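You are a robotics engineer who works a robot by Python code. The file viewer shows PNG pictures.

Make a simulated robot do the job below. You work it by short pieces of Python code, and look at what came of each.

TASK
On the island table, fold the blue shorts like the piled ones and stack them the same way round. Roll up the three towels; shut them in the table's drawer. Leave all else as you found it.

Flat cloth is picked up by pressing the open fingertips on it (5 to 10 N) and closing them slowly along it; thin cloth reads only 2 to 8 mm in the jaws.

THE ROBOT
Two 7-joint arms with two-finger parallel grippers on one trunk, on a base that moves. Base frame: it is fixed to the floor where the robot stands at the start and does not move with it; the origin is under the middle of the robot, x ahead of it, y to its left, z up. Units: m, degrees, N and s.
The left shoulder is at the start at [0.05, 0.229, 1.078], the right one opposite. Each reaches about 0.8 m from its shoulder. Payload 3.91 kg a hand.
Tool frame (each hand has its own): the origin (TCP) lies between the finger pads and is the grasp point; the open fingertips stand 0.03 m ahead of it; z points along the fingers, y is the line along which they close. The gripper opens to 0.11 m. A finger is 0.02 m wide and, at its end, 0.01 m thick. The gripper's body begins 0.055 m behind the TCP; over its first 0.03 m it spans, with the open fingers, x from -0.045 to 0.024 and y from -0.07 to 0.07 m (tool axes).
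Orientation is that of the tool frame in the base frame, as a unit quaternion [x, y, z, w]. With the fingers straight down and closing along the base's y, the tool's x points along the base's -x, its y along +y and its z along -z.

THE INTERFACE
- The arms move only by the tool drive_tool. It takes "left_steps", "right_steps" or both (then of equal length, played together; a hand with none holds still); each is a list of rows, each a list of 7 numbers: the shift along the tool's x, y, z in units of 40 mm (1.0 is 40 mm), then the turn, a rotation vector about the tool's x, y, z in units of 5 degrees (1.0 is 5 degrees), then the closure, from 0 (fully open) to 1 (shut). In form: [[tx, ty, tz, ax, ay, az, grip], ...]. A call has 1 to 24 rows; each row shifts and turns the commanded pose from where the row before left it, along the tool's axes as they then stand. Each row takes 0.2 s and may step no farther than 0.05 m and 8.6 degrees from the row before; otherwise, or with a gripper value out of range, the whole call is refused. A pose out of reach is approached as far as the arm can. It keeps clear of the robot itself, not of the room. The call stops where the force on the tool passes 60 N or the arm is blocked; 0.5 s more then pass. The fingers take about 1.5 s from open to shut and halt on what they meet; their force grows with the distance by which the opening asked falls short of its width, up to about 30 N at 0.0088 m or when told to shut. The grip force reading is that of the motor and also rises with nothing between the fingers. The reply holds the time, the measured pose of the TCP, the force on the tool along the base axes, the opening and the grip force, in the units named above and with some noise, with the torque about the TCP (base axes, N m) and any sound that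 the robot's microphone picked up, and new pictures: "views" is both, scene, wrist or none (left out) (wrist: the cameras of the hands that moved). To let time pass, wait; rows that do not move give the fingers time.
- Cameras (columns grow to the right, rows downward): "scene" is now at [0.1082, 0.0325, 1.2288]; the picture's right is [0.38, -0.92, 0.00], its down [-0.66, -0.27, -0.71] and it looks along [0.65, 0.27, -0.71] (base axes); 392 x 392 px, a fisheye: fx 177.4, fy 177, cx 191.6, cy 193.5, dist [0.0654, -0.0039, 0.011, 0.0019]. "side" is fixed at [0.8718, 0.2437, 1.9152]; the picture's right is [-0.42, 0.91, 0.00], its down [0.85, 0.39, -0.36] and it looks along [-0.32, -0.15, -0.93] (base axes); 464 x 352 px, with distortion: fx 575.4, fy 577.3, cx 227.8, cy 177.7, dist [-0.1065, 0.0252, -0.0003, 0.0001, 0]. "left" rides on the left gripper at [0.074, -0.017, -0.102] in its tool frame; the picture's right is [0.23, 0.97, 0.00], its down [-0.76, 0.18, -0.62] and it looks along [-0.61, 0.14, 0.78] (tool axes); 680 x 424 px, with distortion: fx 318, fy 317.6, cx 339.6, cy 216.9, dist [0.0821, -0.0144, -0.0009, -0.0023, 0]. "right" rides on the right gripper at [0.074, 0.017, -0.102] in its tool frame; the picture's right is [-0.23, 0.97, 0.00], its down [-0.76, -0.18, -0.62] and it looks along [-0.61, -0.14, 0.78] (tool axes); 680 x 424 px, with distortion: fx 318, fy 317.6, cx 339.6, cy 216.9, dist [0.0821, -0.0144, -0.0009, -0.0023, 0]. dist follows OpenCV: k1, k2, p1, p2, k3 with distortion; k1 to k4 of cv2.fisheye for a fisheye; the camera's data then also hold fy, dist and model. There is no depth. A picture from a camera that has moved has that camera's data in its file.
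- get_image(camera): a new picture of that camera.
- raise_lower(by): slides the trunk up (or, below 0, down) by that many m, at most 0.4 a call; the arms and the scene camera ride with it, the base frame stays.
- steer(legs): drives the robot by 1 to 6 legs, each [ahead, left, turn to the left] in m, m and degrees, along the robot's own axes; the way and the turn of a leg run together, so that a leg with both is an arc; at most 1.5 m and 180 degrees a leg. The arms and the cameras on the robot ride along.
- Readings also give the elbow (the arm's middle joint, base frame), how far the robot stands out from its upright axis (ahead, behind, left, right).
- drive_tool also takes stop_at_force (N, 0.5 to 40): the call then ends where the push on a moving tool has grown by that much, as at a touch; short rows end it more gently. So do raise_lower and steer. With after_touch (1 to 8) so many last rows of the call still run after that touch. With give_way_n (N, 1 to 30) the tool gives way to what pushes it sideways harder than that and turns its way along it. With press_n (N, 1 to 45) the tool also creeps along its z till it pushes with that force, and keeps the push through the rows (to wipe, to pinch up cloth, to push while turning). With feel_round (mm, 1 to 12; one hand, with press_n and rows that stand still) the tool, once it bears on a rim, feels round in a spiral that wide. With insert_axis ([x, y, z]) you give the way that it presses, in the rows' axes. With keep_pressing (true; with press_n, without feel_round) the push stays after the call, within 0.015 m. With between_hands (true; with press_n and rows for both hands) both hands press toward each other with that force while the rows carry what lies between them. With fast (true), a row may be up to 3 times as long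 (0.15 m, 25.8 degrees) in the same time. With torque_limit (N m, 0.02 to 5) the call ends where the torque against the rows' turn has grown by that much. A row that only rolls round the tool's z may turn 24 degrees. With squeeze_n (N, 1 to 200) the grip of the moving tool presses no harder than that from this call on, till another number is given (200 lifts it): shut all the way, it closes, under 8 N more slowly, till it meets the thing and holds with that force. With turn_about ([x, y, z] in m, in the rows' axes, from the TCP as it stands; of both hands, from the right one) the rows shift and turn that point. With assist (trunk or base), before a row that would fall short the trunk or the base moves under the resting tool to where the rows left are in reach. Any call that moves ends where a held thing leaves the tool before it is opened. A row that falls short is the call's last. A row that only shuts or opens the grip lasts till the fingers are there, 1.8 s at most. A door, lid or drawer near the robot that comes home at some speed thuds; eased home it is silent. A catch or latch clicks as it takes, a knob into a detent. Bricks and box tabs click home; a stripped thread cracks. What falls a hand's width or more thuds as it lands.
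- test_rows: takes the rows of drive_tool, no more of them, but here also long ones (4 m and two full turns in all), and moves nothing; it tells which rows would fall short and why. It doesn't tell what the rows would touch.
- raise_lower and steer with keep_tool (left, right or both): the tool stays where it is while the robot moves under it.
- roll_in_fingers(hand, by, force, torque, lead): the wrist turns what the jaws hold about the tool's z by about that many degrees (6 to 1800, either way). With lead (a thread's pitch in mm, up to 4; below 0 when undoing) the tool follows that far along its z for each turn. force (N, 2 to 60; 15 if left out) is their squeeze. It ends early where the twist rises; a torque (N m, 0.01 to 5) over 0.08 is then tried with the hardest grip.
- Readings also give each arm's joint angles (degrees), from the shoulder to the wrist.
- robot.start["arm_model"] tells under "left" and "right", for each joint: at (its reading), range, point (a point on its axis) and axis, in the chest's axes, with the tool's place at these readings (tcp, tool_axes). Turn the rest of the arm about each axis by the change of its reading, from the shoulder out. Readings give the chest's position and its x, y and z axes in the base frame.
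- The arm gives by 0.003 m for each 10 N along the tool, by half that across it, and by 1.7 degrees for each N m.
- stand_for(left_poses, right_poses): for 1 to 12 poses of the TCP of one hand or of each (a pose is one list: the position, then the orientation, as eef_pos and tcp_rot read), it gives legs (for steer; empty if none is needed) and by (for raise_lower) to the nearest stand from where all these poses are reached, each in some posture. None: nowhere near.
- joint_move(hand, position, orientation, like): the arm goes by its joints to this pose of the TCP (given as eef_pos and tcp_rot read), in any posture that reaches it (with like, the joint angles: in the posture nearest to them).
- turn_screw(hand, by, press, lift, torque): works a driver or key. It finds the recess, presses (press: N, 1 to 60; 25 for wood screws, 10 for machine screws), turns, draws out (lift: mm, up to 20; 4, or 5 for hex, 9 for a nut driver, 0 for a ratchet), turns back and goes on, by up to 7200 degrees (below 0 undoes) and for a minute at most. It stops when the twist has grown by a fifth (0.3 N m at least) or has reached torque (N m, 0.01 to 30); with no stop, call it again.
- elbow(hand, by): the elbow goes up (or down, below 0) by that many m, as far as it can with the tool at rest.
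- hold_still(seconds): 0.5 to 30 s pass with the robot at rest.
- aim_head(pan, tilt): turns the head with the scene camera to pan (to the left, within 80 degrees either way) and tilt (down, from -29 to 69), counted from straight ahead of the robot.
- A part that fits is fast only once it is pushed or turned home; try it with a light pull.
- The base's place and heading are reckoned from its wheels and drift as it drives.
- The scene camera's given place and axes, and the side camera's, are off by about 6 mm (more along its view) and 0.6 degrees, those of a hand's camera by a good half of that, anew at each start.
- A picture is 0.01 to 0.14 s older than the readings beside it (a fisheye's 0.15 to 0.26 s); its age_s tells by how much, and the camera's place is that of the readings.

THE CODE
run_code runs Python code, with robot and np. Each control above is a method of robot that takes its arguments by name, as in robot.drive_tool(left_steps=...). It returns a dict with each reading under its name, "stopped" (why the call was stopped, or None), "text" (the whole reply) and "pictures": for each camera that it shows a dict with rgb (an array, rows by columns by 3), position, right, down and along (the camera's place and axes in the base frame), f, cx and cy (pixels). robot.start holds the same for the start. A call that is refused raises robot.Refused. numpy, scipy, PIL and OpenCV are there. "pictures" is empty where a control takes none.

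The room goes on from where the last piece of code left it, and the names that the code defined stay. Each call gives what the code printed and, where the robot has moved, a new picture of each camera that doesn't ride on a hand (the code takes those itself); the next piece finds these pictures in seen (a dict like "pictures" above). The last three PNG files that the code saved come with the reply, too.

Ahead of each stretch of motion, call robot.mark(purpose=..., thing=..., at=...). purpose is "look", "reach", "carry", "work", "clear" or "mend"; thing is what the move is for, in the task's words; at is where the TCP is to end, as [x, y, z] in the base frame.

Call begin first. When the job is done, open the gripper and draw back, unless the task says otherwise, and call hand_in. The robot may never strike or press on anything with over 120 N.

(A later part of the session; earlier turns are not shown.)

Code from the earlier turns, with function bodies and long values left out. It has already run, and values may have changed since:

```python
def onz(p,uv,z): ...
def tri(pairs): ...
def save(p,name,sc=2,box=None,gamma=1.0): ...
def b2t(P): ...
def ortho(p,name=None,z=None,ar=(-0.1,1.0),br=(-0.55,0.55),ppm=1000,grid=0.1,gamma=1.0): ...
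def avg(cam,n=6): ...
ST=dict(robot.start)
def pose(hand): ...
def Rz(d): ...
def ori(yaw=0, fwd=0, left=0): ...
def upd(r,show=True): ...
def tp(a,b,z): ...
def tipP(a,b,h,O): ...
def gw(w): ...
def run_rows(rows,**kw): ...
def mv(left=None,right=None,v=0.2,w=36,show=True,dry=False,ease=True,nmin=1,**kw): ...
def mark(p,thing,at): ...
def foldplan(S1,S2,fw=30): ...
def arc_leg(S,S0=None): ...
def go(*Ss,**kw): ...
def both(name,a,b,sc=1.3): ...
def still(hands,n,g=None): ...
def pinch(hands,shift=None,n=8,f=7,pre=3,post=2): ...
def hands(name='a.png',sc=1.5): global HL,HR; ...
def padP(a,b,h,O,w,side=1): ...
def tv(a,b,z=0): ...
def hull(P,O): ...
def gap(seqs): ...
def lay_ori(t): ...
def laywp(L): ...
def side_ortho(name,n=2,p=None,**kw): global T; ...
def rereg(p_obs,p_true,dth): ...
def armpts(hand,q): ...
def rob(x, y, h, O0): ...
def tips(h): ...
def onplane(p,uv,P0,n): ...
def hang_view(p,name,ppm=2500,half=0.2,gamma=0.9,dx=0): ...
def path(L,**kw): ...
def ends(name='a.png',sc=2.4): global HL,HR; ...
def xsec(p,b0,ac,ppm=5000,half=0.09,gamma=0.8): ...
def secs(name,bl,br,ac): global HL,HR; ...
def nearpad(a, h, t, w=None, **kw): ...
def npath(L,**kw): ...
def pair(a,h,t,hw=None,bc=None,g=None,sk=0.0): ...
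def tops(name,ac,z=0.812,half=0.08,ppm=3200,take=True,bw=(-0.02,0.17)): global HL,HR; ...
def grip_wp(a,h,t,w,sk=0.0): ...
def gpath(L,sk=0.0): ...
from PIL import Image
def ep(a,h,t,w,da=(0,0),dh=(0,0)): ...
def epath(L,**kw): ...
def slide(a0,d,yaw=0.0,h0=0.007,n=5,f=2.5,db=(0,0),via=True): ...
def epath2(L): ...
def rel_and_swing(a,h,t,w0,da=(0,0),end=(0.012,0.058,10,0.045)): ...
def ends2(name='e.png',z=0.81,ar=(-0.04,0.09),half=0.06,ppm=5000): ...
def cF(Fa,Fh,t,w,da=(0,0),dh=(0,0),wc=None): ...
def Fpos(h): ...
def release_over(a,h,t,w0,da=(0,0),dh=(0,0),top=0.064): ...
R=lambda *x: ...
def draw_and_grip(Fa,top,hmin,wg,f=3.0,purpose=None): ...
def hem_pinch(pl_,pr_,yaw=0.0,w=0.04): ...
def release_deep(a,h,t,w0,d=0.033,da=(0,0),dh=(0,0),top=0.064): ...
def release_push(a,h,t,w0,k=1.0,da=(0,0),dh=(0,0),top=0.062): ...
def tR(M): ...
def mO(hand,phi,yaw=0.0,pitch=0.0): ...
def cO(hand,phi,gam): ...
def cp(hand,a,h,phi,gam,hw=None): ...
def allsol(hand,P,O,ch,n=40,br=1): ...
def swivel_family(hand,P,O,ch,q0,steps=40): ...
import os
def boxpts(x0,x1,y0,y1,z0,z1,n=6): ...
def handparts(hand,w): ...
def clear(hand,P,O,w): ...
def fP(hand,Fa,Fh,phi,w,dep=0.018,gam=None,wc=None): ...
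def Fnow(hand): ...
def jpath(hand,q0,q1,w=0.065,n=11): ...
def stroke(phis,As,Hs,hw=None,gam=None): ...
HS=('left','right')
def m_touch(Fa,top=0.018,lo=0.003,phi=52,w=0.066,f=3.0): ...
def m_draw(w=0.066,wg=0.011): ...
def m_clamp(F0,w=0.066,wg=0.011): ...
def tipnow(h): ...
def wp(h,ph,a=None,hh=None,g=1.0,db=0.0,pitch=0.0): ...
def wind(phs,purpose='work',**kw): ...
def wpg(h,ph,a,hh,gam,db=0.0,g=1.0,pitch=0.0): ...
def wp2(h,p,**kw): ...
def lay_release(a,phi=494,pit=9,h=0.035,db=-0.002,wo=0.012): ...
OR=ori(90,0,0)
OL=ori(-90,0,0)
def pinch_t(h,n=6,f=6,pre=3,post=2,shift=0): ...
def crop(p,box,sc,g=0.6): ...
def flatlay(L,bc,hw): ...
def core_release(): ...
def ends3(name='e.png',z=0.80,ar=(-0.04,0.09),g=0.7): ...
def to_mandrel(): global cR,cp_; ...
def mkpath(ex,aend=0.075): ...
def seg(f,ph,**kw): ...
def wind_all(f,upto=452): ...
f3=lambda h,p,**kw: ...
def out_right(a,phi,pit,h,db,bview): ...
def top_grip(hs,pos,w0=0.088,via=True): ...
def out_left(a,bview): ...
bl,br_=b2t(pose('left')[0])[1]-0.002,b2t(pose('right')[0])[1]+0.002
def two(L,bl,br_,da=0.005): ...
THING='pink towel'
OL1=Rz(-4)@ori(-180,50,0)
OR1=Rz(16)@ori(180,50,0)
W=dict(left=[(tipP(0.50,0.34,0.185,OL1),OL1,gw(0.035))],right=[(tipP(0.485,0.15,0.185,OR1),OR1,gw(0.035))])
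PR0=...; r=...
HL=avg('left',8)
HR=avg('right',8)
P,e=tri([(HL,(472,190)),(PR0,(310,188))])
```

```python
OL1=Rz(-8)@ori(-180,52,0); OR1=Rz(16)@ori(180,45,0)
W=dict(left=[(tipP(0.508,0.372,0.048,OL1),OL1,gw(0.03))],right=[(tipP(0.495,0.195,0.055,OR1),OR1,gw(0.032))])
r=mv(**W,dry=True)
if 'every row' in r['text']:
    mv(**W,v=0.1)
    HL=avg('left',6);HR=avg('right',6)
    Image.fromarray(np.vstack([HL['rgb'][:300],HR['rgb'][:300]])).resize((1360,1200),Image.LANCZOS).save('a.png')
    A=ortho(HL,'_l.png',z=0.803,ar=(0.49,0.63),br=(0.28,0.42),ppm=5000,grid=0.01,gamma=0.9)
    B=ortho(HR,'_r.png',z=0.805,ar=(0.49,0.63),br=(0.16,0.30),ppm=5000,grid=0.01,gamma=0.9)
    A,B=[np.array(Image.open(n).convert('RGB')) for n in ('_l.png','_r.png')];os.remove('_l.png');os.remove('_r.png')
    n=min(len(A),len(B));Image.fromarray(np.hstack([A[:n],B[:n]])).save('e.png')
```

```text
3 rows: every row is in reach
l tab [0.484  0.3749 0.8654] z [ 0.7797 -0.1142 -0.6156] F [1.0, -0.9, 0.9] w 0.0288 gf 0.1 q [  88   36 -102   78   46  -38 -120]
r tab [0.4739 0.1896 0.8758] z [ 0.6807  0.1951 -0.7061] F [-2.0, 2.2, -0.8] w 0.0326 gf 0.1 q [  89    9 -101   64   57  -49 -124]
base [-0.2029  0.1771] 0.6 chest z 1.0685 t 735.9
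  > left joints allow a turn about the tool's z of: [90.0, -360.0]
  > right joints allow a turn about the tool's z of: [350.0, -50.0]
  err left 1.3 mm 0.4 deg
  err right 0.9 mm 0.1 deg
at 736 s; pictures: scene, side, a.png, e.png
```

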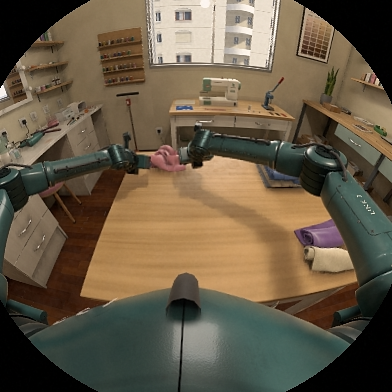

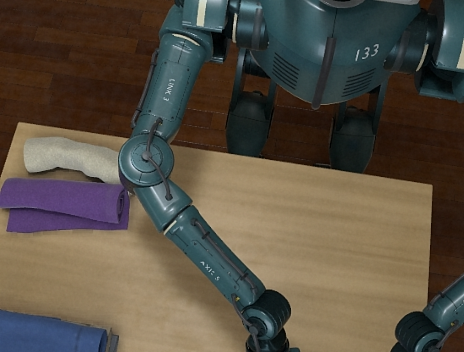

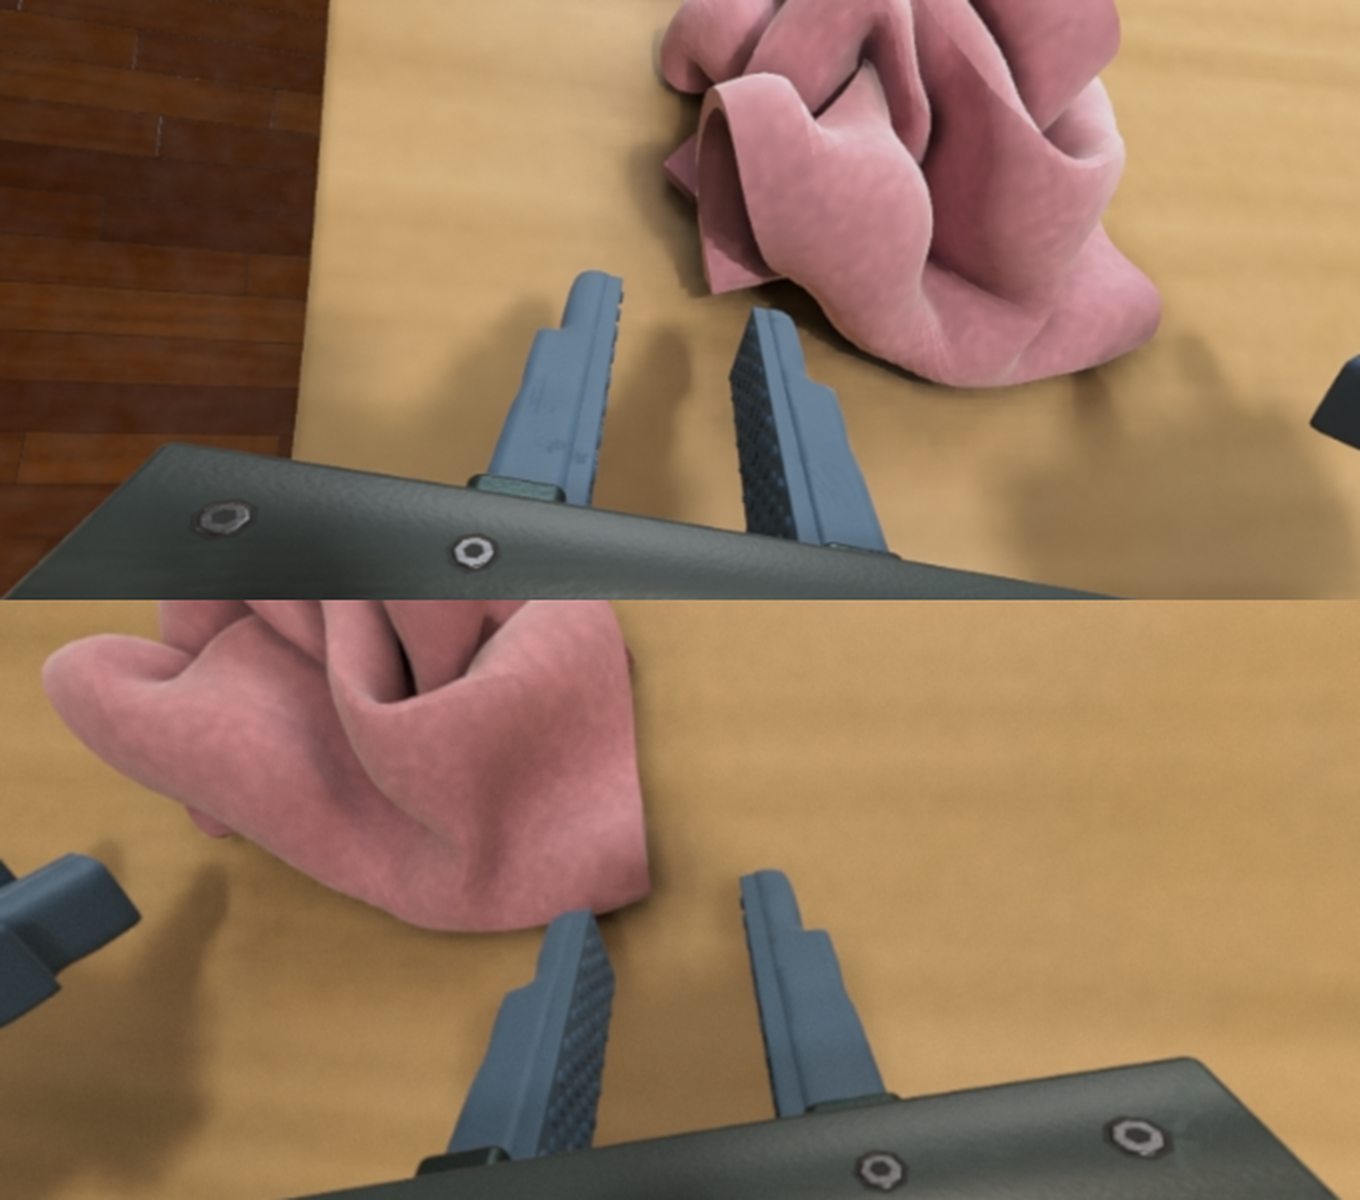

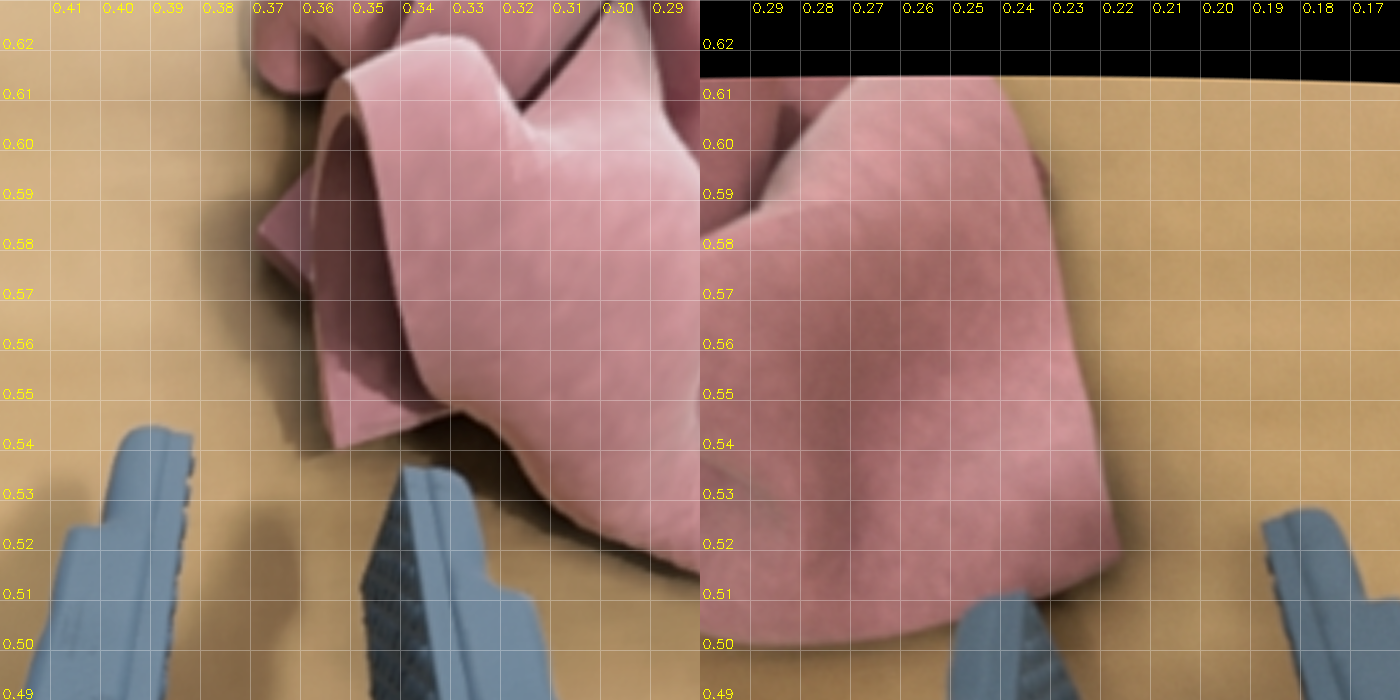

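```python
W=dict(left=[(tipP(0.528,0.351,0.031,OL1),OL1,gw(0.021)),(tipP(0.553,0.348,0.0245,OL1),OL1,gw(0.021)),(tipP(0.560,0.347,0.019,OL1),OL1,gw(0.021))])
r=mv(**W,dry=True)
if 'every row' in r['text']:
    mark('reach',THING,W['left'][-1][0])
    mv(**W,v=0.06,show=False)
    PX=avg('left',2)
    mark('work',THING,W['left'][-1][0])
    pinch_t('left',n=5)
    HL=avg('left',3);HR=avg('right',3)
    Image.fromarray(np.vstack([PX['rgb'][:250],HL['rgb'][:250],HR['rgb'][:200]])).resize((1360,1400),Image.LANCZOS).save('a.png')
```

```text
3 rows: every row is in reach
l tab [0.5372 0.3506 0.8323] z [ 0.781  -0.1081 -0.6151] F [0.9, -1.0, 5.4] w 0.0032 gf 29.8 q [  83   23 -102   56   54  -31 -129]
r tab [0.474  0.1892 0.8759] z [ 0.6807  0.1951 -0.7061] F [-2.0, 2.0, -0.7] w 0.0326 gf 0.0 q [  89    9 -101   64   57  -48 -124]
base [-0.2029  0.1771] 0.6 chest z 1.0685 t 741.1
  > left_mean force: [0.82, -1.04, 4.14]
  > right_mean force: [-2.0, 2.08, -0.69]
  > left joints allow a turn about the tool's z of: [70.0, -360.0]
at 741 s; pictures: scene, side, a.png
```

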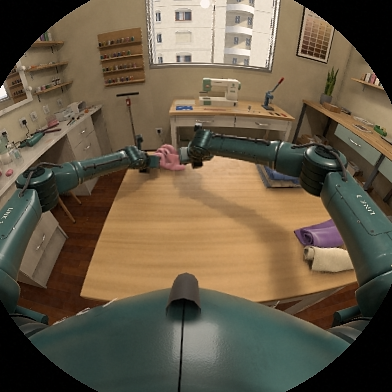

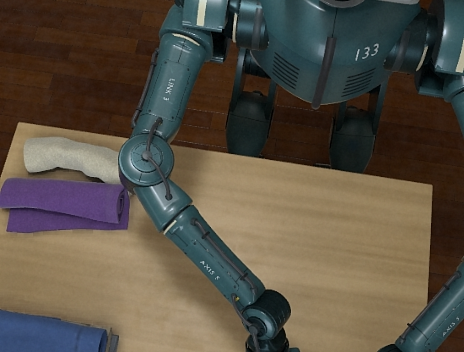

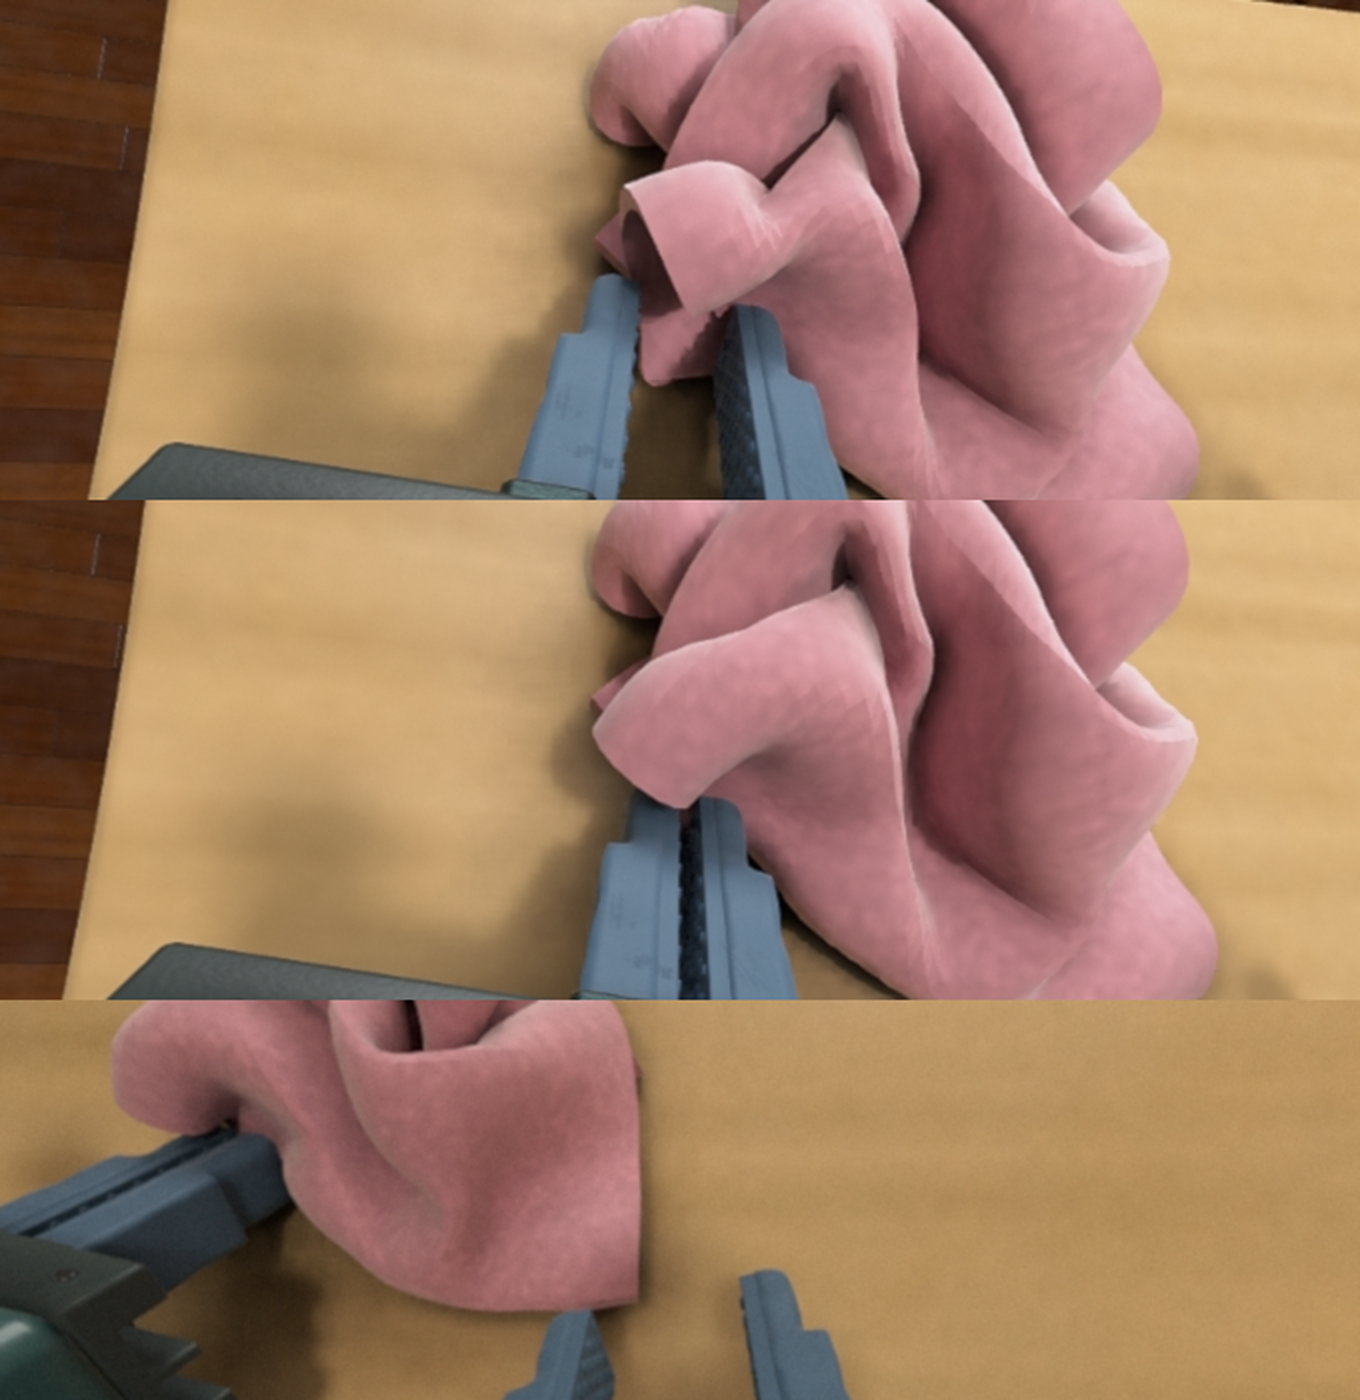

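```python
OL2=Rz(-14)@ori(-180,46,0)
W=dict(left=[(tipP(0.545,0.36,0.024,OL1),OL1,1.0),(tipP(0.495,0.405,0.05,OL2),OL2,1.0)])
r=mv(**W,dry=True)
if 'every row' in r['text']:
    mark('work',THING,W['left'][-1][0])
    mv(**W,v=0.09)
    HL=avg('left',4);HR=avg('right',4)
    Image.fromarray(np.vstack([HL['rgb'][:300],HR['rgb'][:300]])).resize((1360,1200),Image.LANCZOS).save('a.png')
    ortho(HR,'e.png',z=0.808,ar=(0.47,0.62),br=(0.17,0.37),ppm=5000,grid=0.01,gamma=0.9)
```

```text
4 rows: every row is in reach
l tab [0.4735 0.4103 0.8683] z [ 0.6966 -0.1697 -0.6971] F [1.0, -1.1, 0.4] w 0.0032 gf 30.0 q [  90   41 -103   77   67  -37 -143]
r tab [0.4743 0.1893 0.8755] z [ 0.6807  0.1951 -0.7061] F [-2.0, 2.0, -0.7] w 0.0326 gf 0.0 q [  89    9 -101   64   57  -48 -124]
base [-0.2029  0.1771] 0.6 chest z 1.0684 t 742.9
  > left joints allow a turn about the tool's z of: [30.0, -360.0]
  err left 2.6 mm 0.4 deg
at 743 s; pictures: scene, side, a.png, e.png
```

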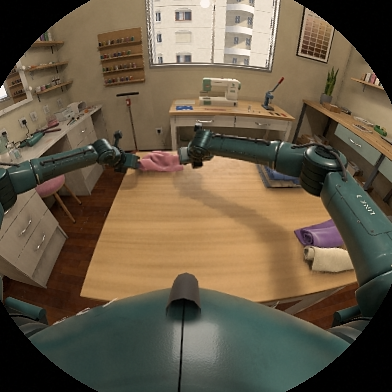

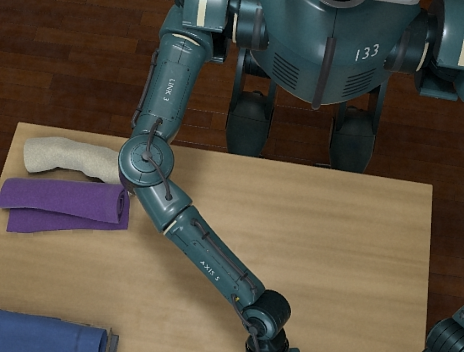

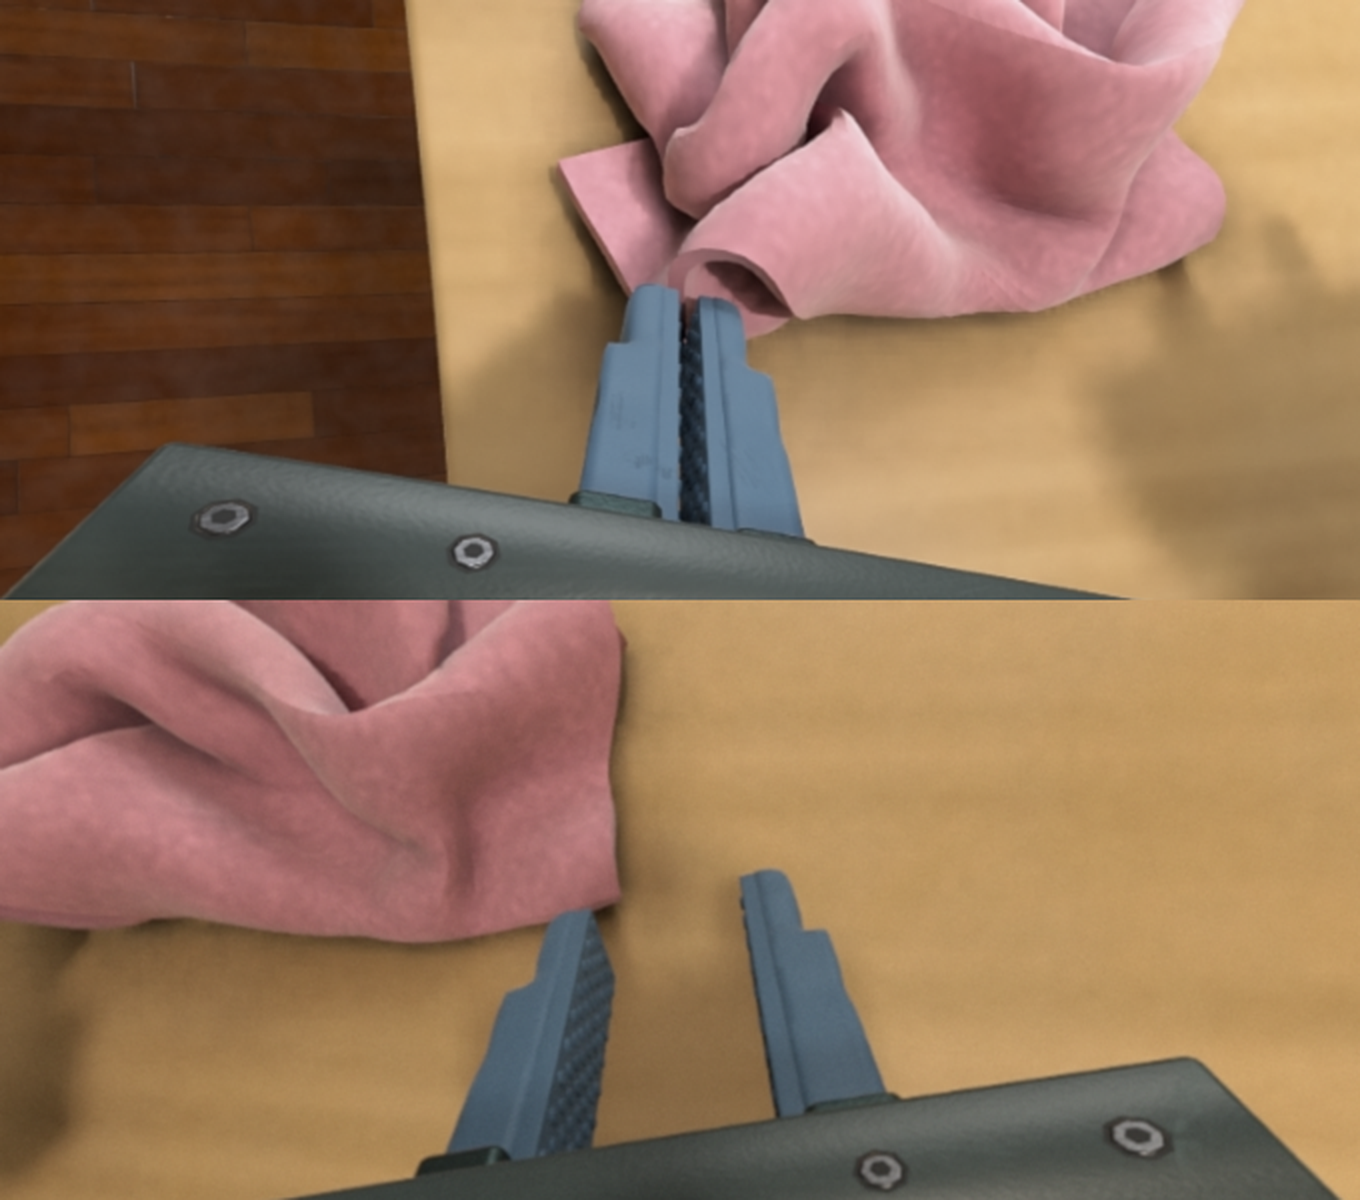

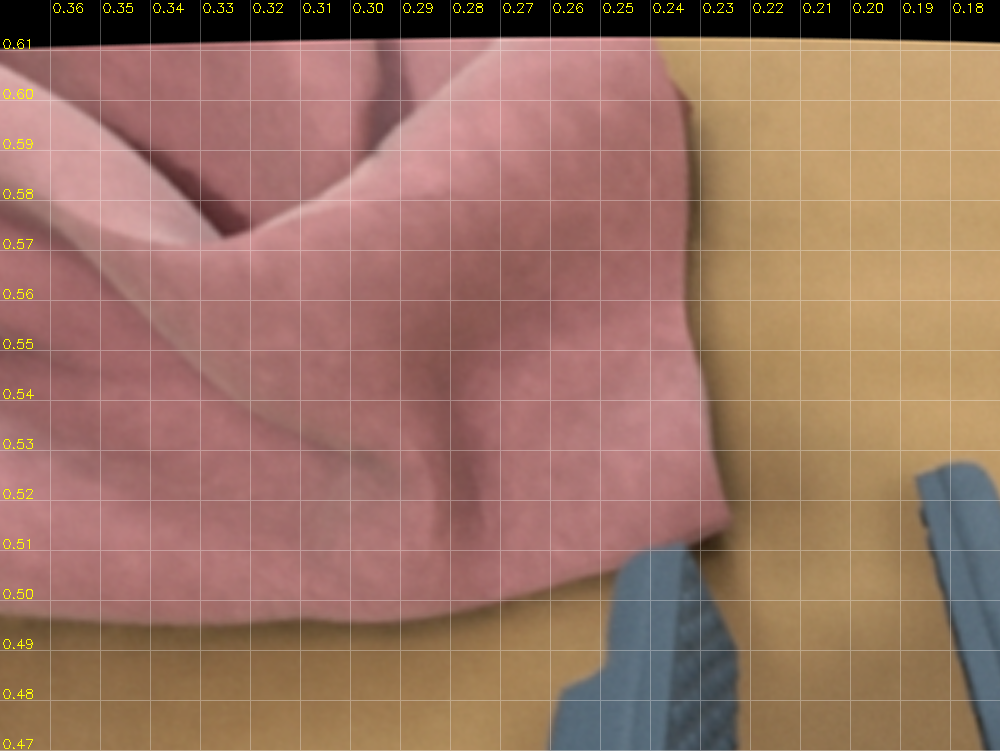

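```python
W=dict(right=[(tipP(0.524,0.238,0.036,OR1),OR1,gw(0.027)),(tipP(0.533,0.243,0.014,OR1),OR1,gw(0.027))])
r=mv(**W,dry=True)
if 'every row' in r['text']:
    mark('reach',THING,W['right'][-1][0])
    mv(**W,v=0.08,show=False)
    mark('work',THING,W['right'][-1][0])
    pinch_t('right')
    if ST['right_grip_width']>0.002:
        OLa=Rz(-10)@ori(-180,48,0); ORa=Rz(10)@ori(180,48,0)
        W=dict(left=[(tipP(0.495,0.402,0.06,OL2),OL2,1.0),(tipP(0.465,0.36,0.16,OLa),OLa,1.0),(tipP(0.42,0.285,0.29,OLa),OLa,1.0)],
               right=[(tipP(0.522,0.235,0.04,OR1),OR1,1.0),(tipP(0.47,0.19,0.155,ORa),ORa,1.0),(tipP(0.42,0.11,0.29,ORa),ORa,1.0)])
        r=mv(**W,dry=True)
        if 'every row' in r['text']:
            mark('work',THING,W['left'][-1][0]+[0,0,0.07])
            mv(**W,v=0.15,show=False)
            r=robot.raise_lower(by=0.07);upd(r)
    HL=avg('left',3);HR=avg('right',3)
    Image.fromarray(np.vstack([HL['rgb'],HR['rgb']])).resize((1020,1272),Image.LANCZOS).save('a.png')
    SC=avg('scene',3);save(SC,'sc.png',6,box=(110,60,270,230))
```

```text
3 rows: every row is in reach
l tab [0.4731 0.4099 0.8688] z [ 0.6966 -0.1697 -0.6971] F [1.0, -1.2, 0.5] w 0.0032 gf 30.1 q [  90   41 -103   77   67  -37 -143]
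r tab [0.5124 0.2377 0.8305] z [ 0.6799  0.204  -0.7043] F [-3.3, 1.9, 5.4] w 0.0 gf 22.8 q [  81   -9  -97   30   64  -40 -141]
base [-0.2029  0.1771] 0.6 chest z 1.0685 t 747.4
  > left_mean force: [0.96, -1.18, 0.37]
  > right_mean force: [-2.94, 1.93, 4.59]
  > right joints allow a turn about the tool's z of: [330.0, -30.0]
at 747 s; pictures: scene, side, a.png, sc.png
```

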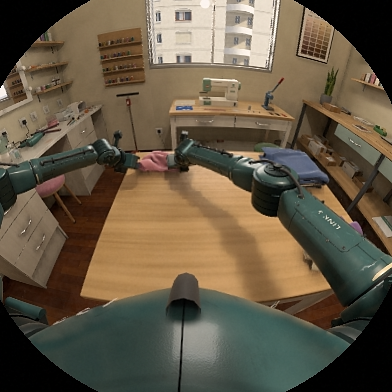

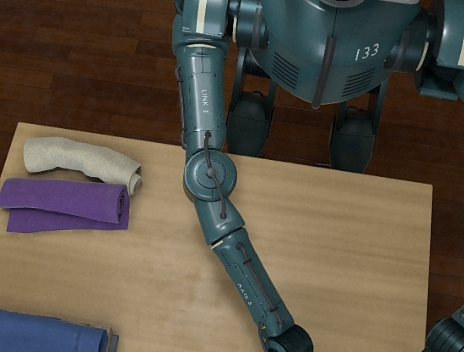

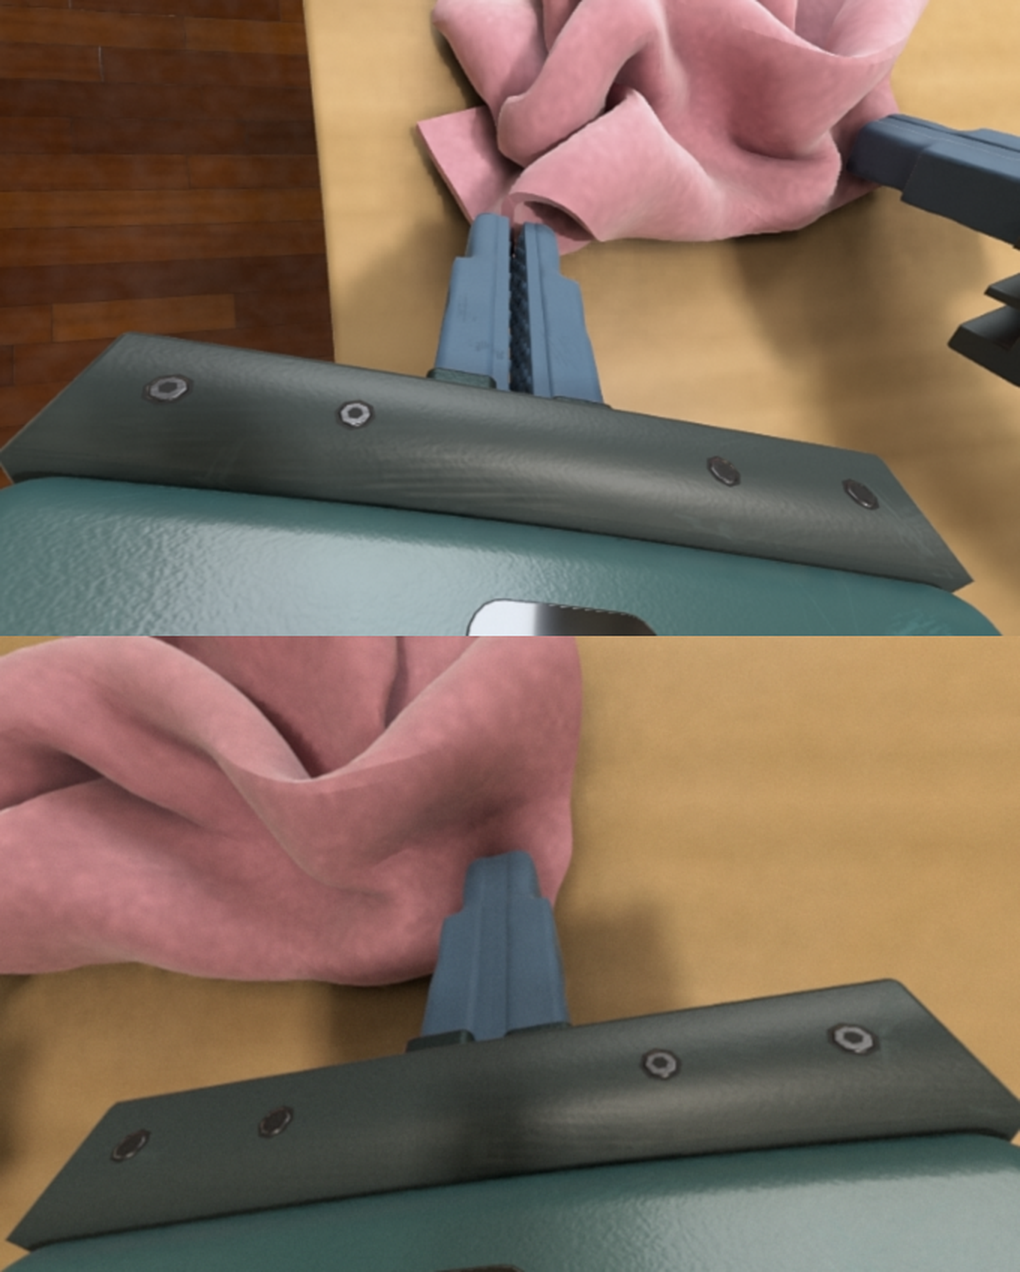

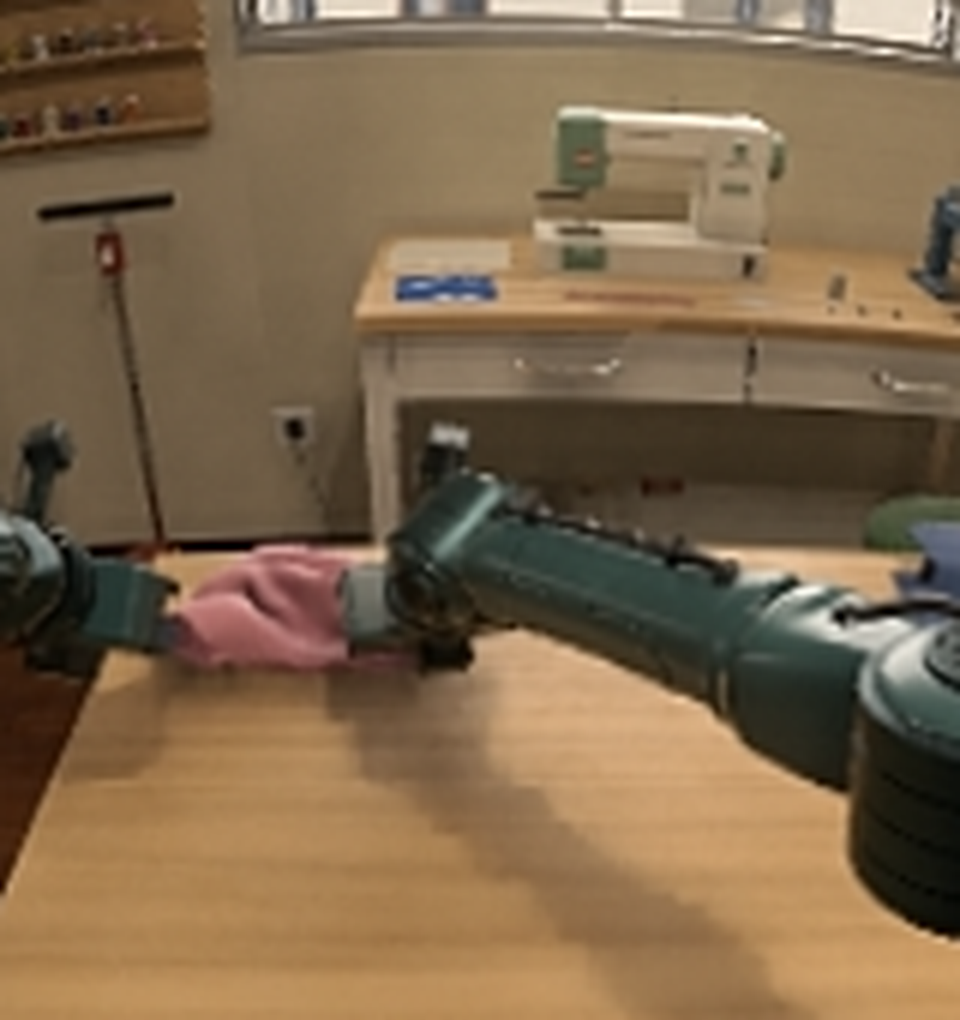

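```python
OR1=Rz(18)@ori(180,46,0)
W=dict(right=[(tipP(0.523,0.24,0.03,OR1),OR1,gw(0.02)),(tipP(0.525,0.24,0.052,OR1),OR1,gw(0.04))])
mark('mend',THING,W['right'][-1][0])
mv(**W,v=0.08)
HL=avg('left',4);HR=avg('right',4)
Image.fromarray(np.vstack([HL['rgb'][:300],HR['rgb'][:300]])).resize((1360,1200),Image.LANCZOS).save('a.png')
ortho(HR,'e.png',z=0.81,ar=(0.47,0.62),br=(0.17,0.37),ppm=5000,grid=0.01,gamma=0.9)
```

```text
l tab [0.4737 0.41   0.8683] z [ 0.6966 -0.1697 -0.6971] F [0.9, -1.0, 0.7] w 0.0032 gf 30.2 q [  90   41 -103   77   67  -37 -143]
r tab [0.5044 0.2325 0.8686] z [ 0.6819  0.2154 -0.699 ] F [-1.8, 1.8, -0.9] w 0.0403 gf 0.1 q [  86   -3  -97   43   62  -44 -137]
base [-0.2029  0.1771] 0.6 chest z 1.0683 t 748.6
  > right joints allow a turn about the tool's z of: [340.0, -40.0]
  err right 4.3 mm 0.5 deg
at 749 s; pictures: scene, side, a.png, e.png
```

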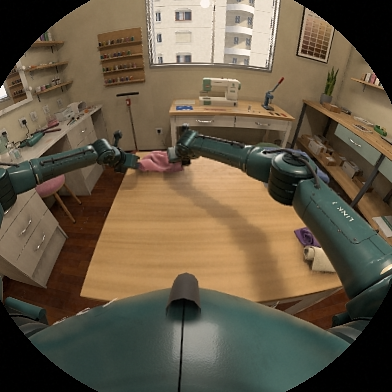

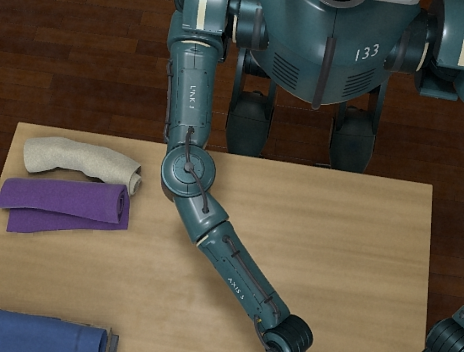

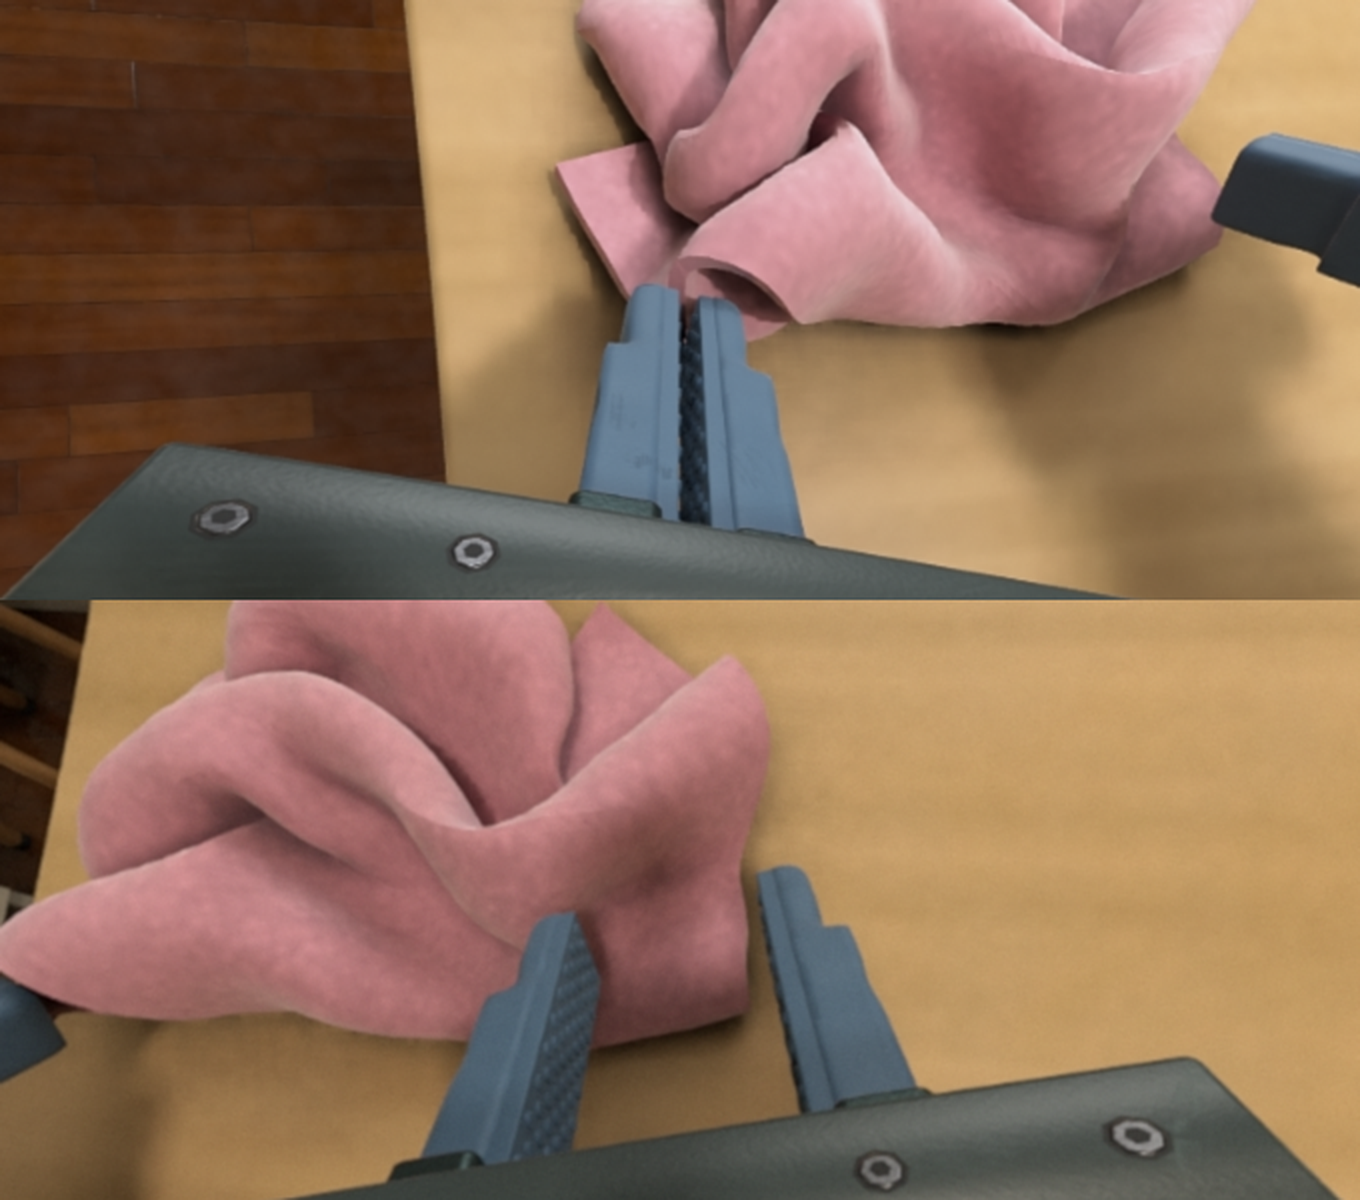

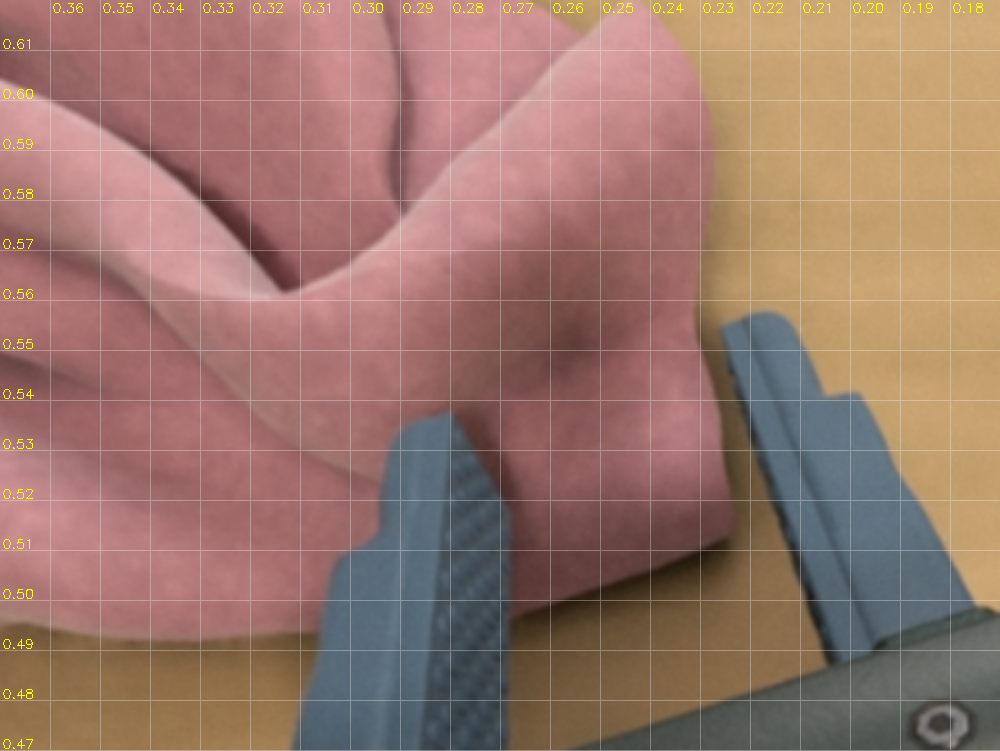

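```python
W=dict(right=[(tipP(0.531,0.240,0.035,OR1),OR1,gw(0.052)),(tipP(0.532,0.240,0.013,OR1),OR1,gw(0.052))])
r=mv(**W,dry=True)
if 'every row' in r['text']:
    mark('mend',THING,W['right'][-1][0])
    mv(**W,v=0.08,show=False)
    pinch_t('right',n=7,f=7)
    HL=avg('left',2);HR=avg('right',2)
    Image.fromarray(np.vstack([HL['rgb'][:300],HR['rgb'][:300]])).resize((1360,1200),Image.LANCZOS).save('a.png')
```

```text
2 rows: every row is in reach
l tab [0.4732 0.41   0.8687] z [ 0.6966 -0.1697 -0.6971] F [1.1, -1.6, 0.6] w 0.0032 gf 30.2 q [  90   41 -103   77   67  -37 -143]
r tab [0.5113 0.2344 0.8302] z [ 0.688   0.2268 -0.6894] F [-2.9, 2.1, 6.8] w 0.0067 gf 17.5 q [  81   -7  -97   35   61  -39 -140]
base [-0.2029  0.1771] 0.6 chest z 1.0686 t 753.0
  > left_mean force: [1.0, -1.26, 0.57]
  > right_mean force: [-2.78, 2.92, 5.71]
  > right joints allow a turn about the tool's z of: [340.0, -30.0]
at 753 s; pictures: scene, side, a.png
```

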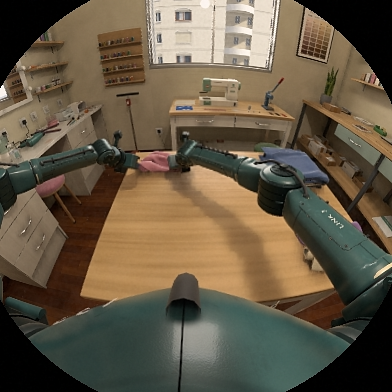

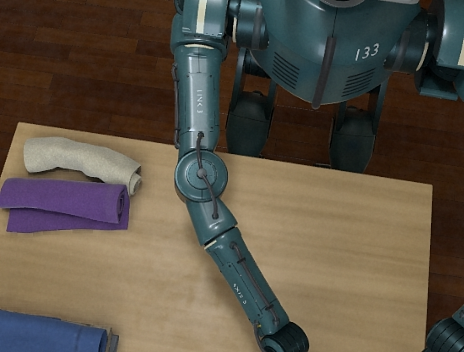

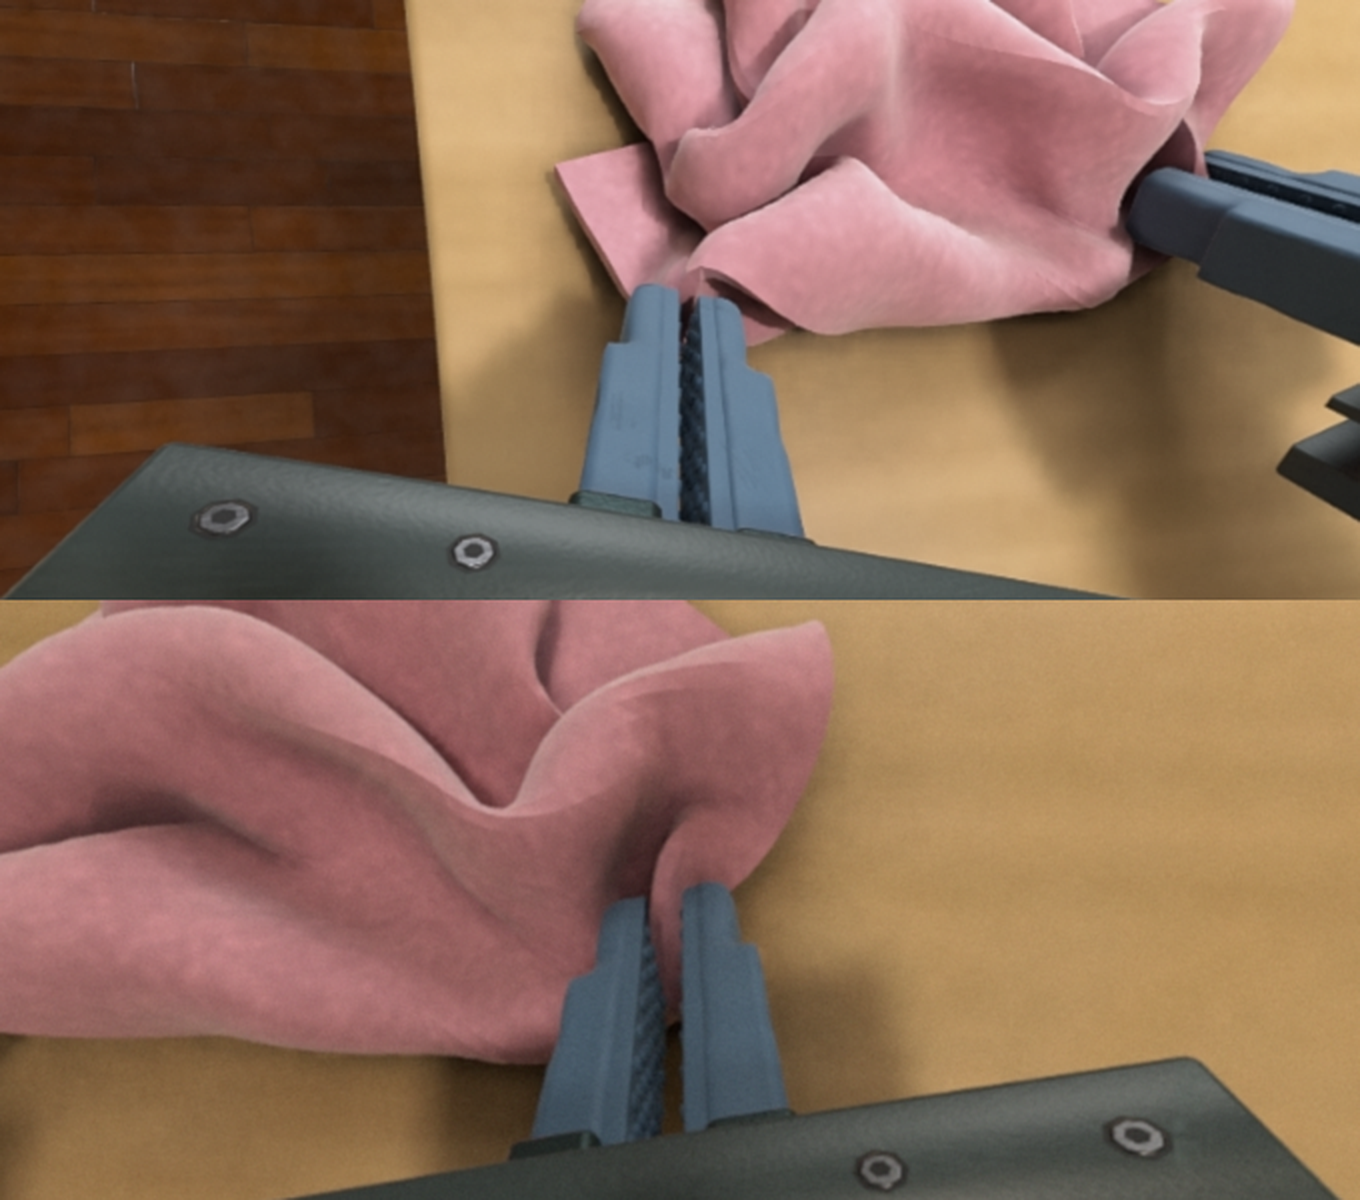

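```python
OLa=Rz(-10)@ori(-180,48,0); ORa=Rz(10)@ori(180,48,0)
W=dict(left=[(tipP(0.495,0.402,0.06,OL2),OL2,1.0),(tipP(0.465,0.36,0.16,OLa),OLa,1.0),(tipP(0.42,0.285,0.29,OLa),OLa,1.0)],
       right=[(tipP(0.522,0.235,0.04,OR1),OR1,1.0),(tipP(0.47,0.19,0.155,ORa),ORa,1.0),(tipP(0.42,0.11,0.29,ORa),ORa,1.0)])
r=mv(**W,dry=True)
if 'every row' in r['text']:
    mark('work',THING,W['left'][-1][0]+[0,0,0.07])
    mv(**W,v=0.15,show=False)
    r=robot.raise_lower(by=0.07);upd(r)
HL=avg('left',3);HR=avg('right',3)
Image.fromarray(np.vstack([HL['rgb'],HR['rgb']])).resize((1020,1272),Image.LANCZOS).save('a.png')
SC=avg('scene',3);save(SC,'sc.png',6,box=(110,60,270,230))
```

```text
10 rows: every row is in reach
l tab [0.3998 0.2891 1.1785] z [ 0.7311 -0.1268 -0.6703] F [1.2, -1.0, 0.7] w 0.0032 gf 29.9 q [ 115   32  -94   91   74  -68 -127]
r tab [0.3999 0.1058 1.1747] z [ 0.7274  0.1243 -0.6748] F [-2.0, 2.5, -0.8] w 0.0061 gf 15.2 q [ 110   27  -88   89   69  -74 -124]
base [-0.2029  0.1771] 0.6 chest z 1.1381 t 757.4
at 758 s; pictures: scene, side, a.png, sc.png
```

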